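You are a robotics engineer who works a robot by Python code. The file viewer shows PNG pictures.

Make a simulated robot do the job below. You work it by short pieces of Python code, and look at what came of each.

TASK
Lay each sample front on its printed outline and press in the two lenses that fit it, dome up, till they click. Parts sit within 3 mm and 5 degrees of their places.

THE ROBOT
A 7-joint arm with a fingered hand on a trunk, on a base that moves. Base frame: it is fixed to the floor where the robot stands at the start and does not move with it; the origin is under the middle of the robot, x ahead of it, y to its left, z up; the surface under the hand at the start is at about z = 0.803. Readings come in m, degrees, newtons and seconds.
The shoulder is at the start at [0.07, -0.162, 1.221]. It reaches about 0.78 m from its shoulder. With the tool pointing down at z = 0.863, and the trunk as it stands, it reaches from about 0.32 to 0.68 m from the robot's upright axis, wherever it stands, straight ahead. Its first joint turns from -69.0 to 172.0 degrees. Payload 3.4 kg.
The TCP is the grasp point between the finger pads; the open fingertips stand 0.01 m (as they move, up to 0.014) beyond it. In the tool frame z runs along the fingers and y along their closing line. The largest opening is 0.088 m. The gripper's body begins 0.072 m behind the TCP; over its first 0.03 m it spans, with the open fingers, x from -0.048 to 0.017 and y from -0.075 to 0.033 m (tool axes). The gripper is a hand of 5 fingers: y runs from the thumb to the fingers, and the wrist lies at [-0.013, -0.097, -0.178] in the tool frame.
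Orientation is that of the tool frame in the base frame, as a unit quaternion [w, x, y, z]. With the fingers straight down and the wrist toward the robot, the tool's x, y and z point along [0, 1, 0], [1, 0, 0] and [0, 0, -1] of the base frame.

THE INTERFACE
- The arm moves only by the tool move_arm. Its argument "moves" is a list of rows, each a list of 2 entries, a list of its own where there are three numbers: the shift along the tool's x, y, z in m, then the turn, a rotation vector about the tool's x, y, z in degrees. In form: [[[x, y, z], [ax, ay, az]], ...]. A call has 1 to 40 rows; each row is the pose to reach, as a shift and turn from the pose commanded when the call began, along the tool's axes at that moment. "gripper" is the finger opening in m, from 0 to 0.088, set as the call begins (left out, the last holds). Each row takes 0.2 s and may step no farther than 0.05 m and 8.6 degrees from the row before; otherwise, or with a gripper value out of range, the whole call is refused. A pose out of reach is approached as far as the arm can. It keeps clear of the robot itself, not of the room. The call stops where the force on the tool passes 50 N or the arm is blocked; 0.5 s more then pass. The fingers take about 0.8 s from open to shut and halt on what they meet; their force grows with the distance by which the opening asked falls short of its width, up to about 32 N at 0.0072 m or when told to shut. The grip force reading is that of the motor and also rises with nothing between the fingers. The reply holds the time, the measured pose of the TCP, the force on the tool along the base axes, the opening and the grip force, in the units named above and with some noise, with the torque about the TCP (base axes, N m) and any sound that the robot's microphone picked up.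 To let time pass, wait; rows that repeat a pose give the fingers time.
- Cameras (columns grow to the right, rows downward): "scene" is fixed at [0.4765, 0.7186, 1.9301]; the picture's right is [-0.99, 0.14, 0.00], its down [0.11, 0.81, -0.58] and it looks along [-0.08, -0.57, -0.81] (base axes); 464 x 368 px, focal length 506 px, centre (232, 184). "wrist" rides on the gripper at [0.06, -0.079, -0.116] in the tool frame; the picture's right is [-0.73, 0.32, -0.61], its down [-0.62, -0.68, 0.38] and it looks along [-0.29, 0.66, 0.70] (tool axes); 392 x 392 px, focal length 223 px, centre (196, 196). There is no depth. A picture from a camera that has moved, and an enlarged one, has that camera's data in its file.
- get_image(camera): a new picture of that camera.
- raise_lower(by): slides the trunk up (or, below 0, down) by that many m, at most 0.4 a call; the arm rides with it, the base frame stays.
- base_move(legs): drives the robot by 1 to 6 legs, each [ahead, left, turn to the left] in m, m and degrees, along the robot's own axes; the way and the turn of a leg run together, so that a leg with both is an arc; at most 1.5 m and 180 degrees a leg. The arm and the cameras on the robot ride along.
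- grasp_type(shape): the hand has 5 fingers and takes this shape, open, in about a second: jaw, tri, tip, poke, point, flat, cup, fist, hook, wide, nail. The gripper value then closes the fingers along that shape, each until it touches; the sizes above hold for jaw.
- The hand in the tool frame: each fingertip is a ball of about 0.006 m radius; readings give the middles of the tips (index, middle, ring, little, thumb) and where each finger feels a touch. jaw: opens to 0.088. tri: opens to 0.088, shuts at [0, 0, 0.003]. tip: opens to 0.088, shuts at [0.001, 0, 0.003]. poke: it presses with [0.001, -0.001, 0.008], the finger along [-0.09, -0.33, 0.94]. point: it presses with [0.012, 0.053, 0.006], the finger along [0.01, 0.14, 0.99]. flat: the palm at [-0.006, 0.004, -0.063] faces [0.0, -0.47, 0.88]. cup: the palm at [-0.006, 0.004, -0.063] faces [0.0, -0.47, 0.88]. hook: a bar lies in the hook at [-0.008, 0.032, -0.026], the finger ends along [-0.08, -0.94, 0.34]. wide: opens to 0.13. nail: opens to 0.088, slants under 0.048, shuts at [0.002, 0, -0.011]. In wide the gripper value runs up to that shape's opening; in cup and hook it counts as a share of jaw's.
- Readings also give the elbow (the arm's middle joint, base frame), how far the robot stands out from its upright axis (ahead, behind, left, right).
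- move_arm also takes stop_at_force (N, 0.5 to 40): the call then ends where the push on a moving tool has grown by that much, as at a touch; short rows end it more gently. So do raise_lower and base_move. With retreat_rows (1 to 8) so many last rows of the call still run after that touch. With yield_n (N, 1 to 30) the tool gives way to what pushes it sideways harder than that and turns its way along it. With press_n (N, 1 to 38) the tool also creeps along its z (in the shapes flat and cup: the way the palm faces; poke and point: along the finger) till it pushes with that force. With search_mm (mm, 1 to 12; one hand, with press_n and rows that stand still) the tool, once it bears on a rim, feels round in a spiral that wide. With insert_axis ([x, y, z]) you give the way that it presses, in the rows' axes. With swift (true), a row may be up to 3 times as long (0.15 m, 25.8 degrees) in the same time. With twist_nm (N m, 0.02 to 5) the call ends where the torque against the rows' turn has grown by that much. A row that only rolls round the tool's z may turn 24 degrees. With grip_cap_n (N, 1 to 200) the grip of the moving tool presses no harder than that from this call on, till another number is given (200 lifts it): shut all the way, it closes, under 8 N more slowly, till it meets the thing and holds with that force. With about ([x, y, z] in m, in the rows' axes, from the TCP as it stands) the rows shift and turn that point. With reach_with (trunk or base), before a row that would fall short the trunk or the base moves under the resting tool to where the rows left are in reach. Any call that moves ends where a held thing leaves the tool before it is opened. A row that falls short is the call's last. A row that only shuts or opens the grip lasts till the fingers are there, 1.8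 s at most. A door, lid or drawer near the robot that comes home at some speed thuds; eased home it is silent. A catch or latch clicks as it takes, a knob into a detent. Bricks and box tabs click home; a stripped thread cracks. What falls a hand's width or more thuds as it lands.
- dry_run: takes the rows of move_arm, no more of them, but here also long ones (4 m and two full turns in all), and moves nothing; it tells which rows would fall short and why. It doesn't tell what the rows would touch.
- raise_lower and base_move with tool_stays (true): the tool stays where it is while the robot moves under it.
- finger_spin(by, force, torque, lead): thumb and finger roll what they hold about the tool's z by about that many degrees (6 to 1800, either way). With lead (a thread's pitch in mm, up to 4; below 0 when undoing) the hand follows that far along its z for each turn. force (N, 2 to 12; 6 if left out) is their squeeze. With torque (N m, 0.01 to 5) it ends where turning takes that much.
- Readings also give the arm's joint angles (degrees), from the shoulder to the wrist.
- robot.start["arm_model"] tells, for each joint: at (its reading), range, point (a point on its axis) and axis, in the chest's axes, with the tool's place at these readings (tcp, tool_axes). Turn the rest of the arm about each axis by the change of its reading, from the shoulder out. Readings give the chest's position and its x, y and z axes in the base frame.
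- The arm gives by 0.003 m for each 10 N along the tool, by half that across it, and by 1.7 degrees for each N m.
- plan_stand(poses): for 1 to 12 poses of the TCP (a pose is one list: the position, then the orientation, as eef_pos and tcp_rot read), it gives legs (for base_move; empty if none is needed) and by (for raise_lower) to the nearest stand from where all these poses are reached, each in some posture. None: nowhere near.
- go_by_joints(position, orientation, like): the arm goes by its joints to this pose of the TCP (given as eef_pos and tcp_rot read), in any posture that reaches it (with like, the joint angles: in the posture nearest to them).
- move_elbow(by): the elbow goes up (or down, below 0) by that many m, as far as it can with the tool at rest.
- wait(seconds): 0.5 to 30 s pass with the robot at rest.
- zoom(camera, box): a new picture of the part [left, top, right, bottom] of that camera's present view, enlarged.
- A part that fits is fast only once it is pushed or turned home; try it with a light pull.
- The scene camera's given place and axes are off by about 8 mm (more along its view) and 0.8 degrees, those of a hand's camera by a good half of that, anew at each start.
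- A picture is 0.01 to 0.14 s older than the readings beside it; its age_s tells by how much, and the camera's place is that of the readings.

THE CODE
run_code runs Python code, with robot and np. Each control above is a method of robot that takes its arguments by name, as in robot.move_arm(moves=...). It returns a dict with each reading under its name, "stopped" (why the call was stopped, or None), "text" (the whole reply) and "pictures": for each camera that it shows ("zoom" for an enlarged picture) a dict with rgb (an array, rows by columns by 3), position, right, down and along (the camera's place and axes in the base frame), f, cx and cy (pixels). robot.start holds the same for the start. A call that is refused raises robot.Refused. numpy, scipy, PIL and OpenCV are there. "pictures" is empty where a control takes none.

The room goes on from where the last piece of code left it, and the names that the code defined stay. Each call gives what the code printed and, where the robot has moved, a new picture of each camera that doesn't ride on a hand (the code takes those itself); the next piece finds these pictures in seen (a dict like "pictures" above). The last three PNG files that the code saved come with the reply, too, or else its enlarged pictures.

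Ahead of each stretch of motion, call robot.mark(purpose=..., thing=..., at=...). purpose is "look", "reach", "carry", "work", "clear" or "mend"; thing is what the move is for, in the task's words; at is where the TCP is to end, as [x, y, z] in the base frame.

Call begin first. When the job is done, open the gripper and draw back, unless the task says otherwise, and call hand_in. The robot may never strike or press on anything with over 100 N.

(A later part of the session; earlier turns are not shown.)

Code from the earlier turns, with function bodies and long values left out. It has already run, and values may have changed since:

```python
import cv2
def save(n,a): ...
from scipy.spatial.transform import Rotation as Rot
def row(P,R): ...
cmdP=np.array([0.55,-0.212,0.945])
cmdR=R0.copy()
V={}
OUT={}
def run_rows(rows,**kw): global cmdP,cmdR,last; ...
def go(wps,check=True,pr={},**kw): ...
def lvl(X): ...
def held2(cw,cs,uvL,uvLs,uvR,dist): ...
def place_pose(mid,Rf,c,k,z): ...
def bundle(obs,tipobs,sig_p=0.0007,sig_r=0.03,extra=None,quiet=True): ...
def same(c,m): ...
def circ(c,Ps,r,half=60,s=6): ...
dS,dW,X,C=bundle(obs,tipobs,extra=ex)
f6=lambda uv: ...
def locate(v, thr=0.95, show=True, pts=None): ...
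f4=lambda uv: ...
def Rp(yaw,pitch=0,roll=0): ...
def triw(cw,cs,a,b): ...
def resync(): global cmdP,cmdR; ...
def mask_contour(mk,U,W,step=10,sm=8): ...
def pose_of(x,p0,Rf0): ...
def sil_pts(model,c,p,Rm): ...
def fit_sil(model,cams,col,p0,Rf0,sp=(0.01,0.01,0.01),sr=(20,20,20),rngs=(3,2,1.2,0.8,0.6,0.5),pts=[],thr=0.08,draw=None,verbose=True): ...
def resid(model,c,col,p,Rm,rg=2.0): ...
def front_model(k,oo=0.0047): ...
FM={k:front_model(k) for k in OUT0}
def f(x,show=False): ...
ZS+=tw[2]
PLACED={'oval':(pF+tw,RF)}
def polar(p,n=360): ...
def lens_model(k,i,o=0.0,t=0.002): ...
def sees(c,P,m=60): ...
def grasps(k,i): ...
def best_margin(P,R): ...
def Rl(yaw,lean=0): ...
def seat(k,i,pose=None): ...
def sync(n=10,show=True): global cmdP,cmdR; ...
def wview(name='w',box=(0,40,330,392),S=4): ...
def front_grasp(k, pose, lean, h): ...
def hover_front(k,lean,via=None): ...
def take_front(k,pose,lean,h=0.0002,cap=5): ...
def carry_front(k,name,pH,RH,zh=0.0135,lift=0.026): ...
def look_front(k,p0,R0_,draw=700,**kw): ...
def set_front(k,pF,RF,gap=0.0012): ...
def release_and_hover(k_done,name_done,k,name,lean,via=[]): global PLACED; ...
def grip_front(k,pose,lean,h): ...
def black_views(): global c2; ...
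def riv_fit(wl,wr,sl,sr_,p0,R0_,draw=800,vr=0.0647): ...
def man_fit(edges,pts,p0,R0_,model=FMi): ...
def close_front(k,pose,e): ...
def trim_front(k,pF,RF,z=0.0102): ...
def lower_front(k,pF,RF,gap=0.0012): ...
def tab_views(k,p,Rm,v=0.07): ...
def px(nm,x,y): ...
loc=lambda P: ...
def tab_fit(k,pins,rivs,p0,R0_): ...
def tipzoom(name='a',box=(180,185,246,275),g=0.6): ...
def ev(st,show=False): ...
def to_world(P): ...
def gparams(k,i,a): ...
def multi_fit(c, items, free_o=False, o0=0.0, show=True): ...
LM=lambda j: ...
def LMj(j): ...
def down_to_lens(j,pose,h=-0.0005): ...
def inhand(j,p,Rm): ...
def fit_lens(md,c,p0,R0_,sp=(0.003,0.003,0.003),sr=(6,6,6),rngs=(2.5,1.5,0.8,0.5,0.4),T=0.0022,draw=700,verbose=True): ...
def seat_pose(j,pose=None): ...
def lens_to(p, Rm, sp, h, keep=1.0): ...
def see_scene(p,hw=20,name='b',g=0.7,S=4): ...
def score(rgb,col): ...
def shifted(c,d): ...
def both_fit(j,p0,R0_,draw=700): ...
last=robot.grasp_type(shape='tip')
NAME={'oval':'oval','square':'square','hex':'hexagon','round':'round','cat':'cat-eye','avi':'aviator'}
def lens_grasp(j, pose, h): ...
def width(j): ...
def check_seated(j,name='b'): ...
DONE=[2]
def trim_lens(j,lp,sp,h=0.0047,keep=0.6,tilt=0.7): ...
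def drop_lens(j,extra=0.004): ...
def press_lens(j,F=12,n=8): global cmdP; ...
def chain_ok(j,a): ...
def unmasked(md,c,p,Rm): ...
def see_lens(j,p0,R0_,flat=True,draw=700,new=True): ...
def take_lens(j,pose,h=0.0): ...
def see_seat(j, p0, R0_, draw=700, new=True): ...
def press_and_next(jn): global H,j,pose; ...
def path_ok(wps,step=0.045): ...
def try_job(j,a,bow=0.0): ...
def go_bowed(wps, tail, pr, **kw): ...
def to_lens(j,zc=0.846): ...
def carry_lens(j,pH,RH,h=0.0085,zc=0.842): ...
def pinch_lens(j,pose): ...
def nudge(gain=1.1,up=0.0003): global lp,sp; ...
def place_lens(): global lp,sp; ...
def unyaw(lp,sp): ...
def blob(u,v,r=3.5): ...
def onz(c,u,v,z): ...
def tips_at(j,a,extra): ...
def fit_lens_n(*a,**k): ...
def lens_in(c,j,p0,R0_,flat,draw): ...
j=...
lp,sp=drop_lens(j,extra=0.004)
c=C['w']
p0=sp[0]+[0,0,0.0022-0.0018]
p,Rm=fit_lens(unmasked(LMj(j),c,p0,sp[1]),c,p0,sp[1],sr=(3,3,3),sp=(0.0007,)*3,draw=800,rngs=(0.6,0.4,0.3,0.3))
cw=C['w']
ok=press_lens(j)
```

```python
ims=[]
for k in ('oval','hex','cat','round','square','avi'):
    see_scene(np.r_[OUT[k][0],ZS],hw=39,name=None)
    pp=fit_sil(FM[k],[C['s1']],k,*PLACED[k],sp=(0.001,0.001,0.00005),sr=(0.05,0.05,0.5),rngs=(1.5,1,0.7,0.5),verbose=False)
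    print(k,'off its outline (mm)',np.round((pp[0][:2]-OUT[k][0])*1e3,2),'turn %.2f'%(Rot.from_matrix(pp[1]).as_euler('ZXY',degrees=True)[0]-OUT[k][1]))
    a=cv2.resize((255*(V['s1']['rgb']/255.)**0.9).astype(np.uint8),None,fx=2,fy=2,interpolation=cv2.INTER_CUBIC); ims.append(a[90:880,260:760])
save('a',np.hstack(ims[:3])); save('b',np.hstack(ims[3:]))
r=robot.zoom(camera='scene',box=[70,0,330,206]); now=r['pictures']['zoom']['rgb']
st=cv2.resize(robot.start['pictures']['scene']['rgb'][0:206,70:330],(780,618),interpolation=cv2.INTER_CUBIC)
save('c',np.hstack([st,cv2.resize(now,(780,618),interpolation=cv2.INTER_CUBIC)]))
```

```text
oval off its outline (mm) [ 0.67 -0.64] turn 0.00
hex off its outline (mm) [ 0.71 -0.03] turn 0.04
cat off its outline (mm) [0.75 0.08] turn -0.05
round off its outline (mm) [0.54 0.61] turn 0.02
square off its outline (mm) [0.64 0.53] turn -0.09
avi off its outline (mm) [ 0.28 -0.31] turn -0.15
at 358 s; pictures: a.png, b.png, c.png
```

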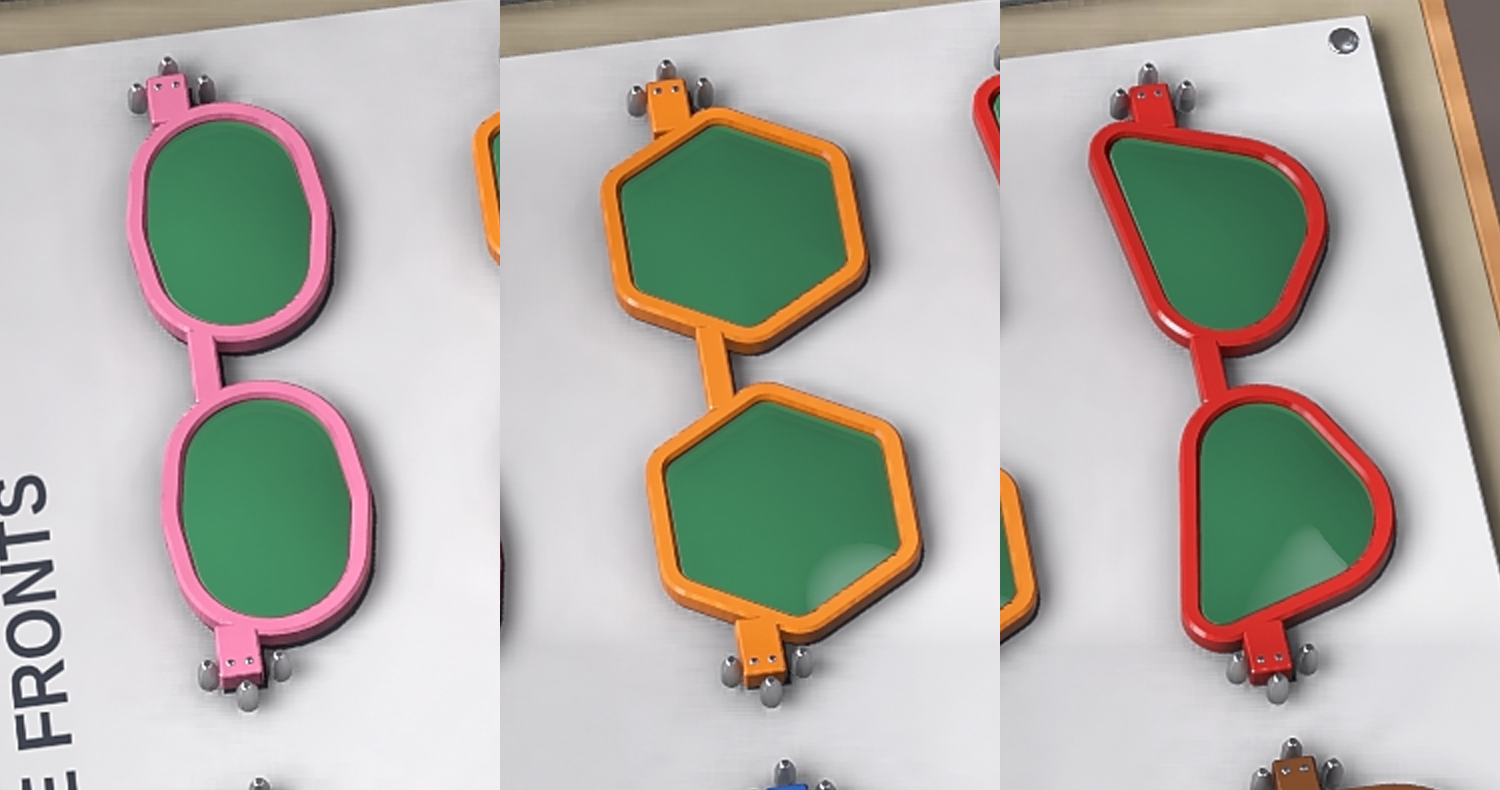

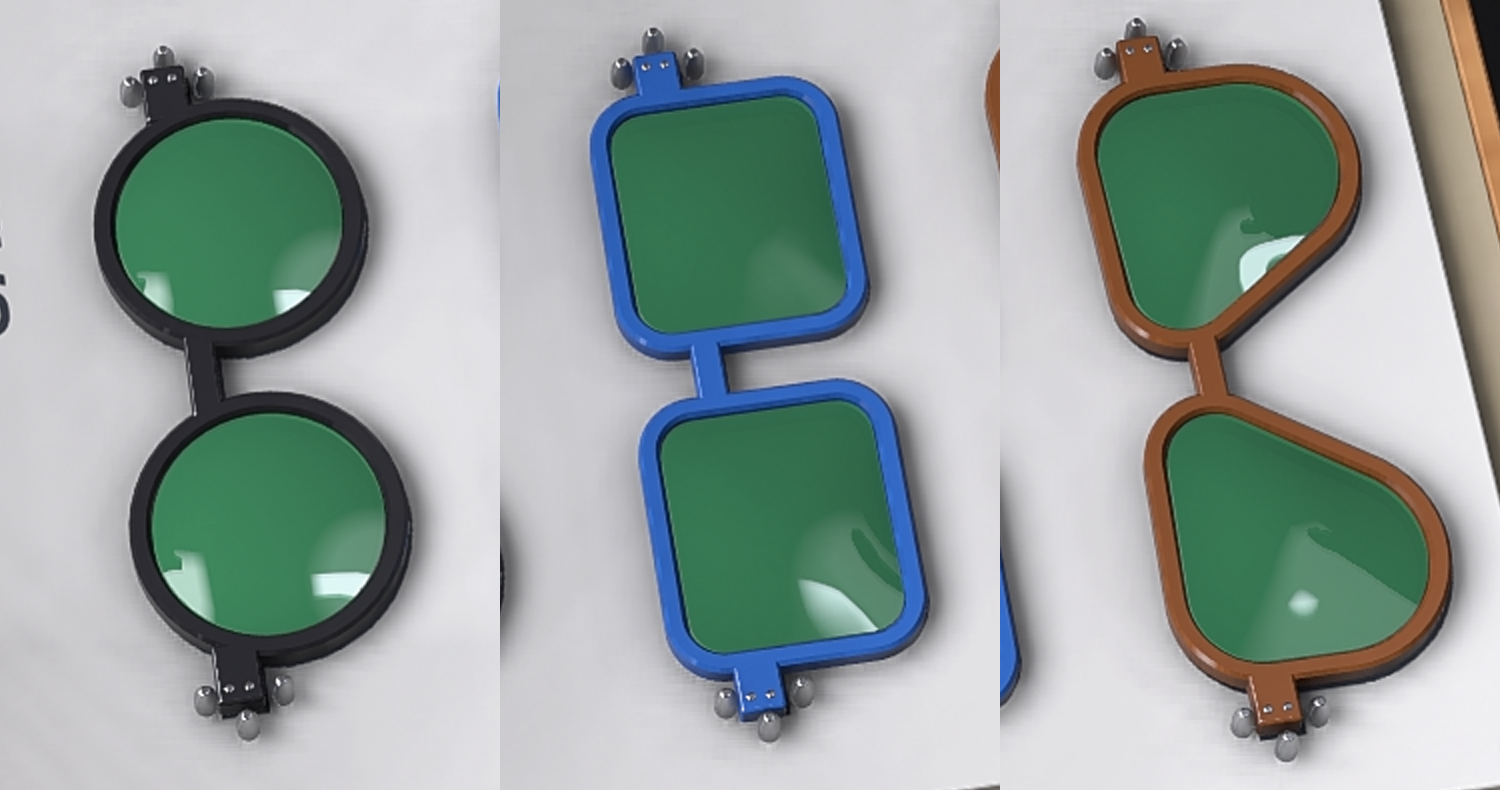

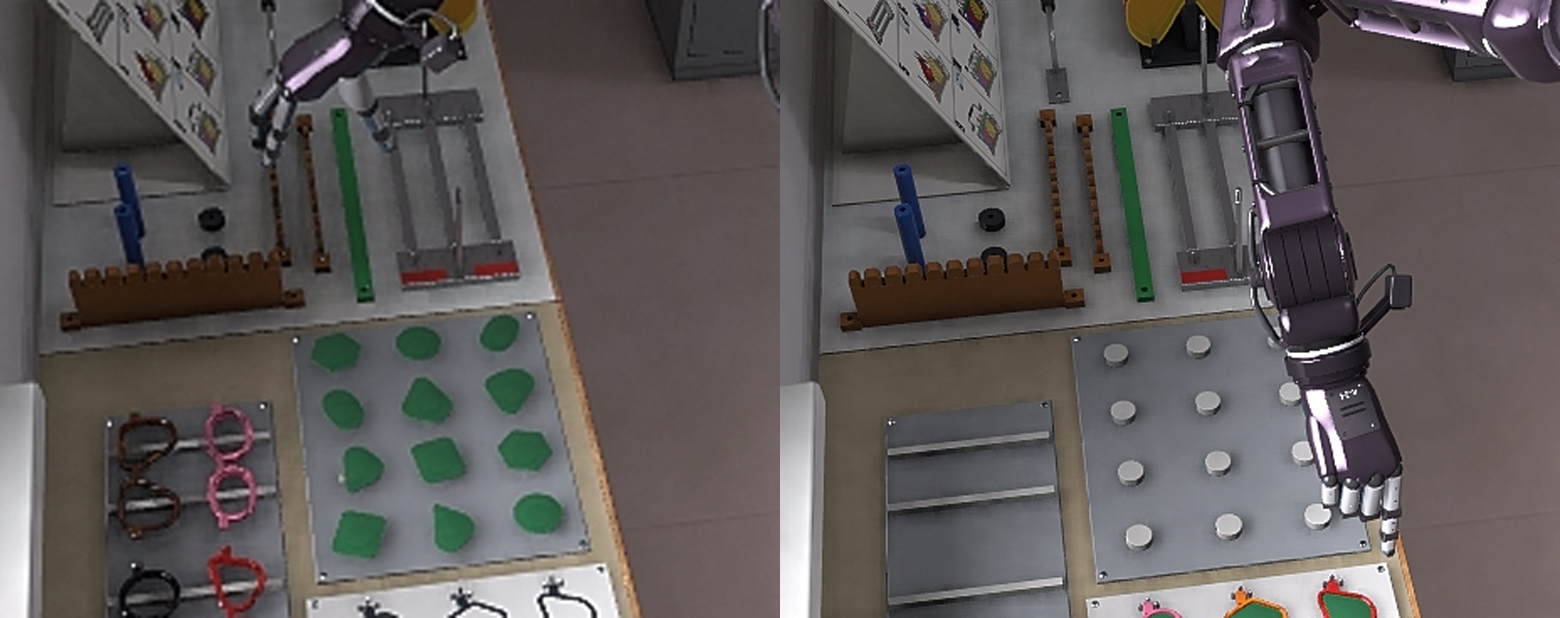

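Request:
hand_in()

```text
Handed in.
```

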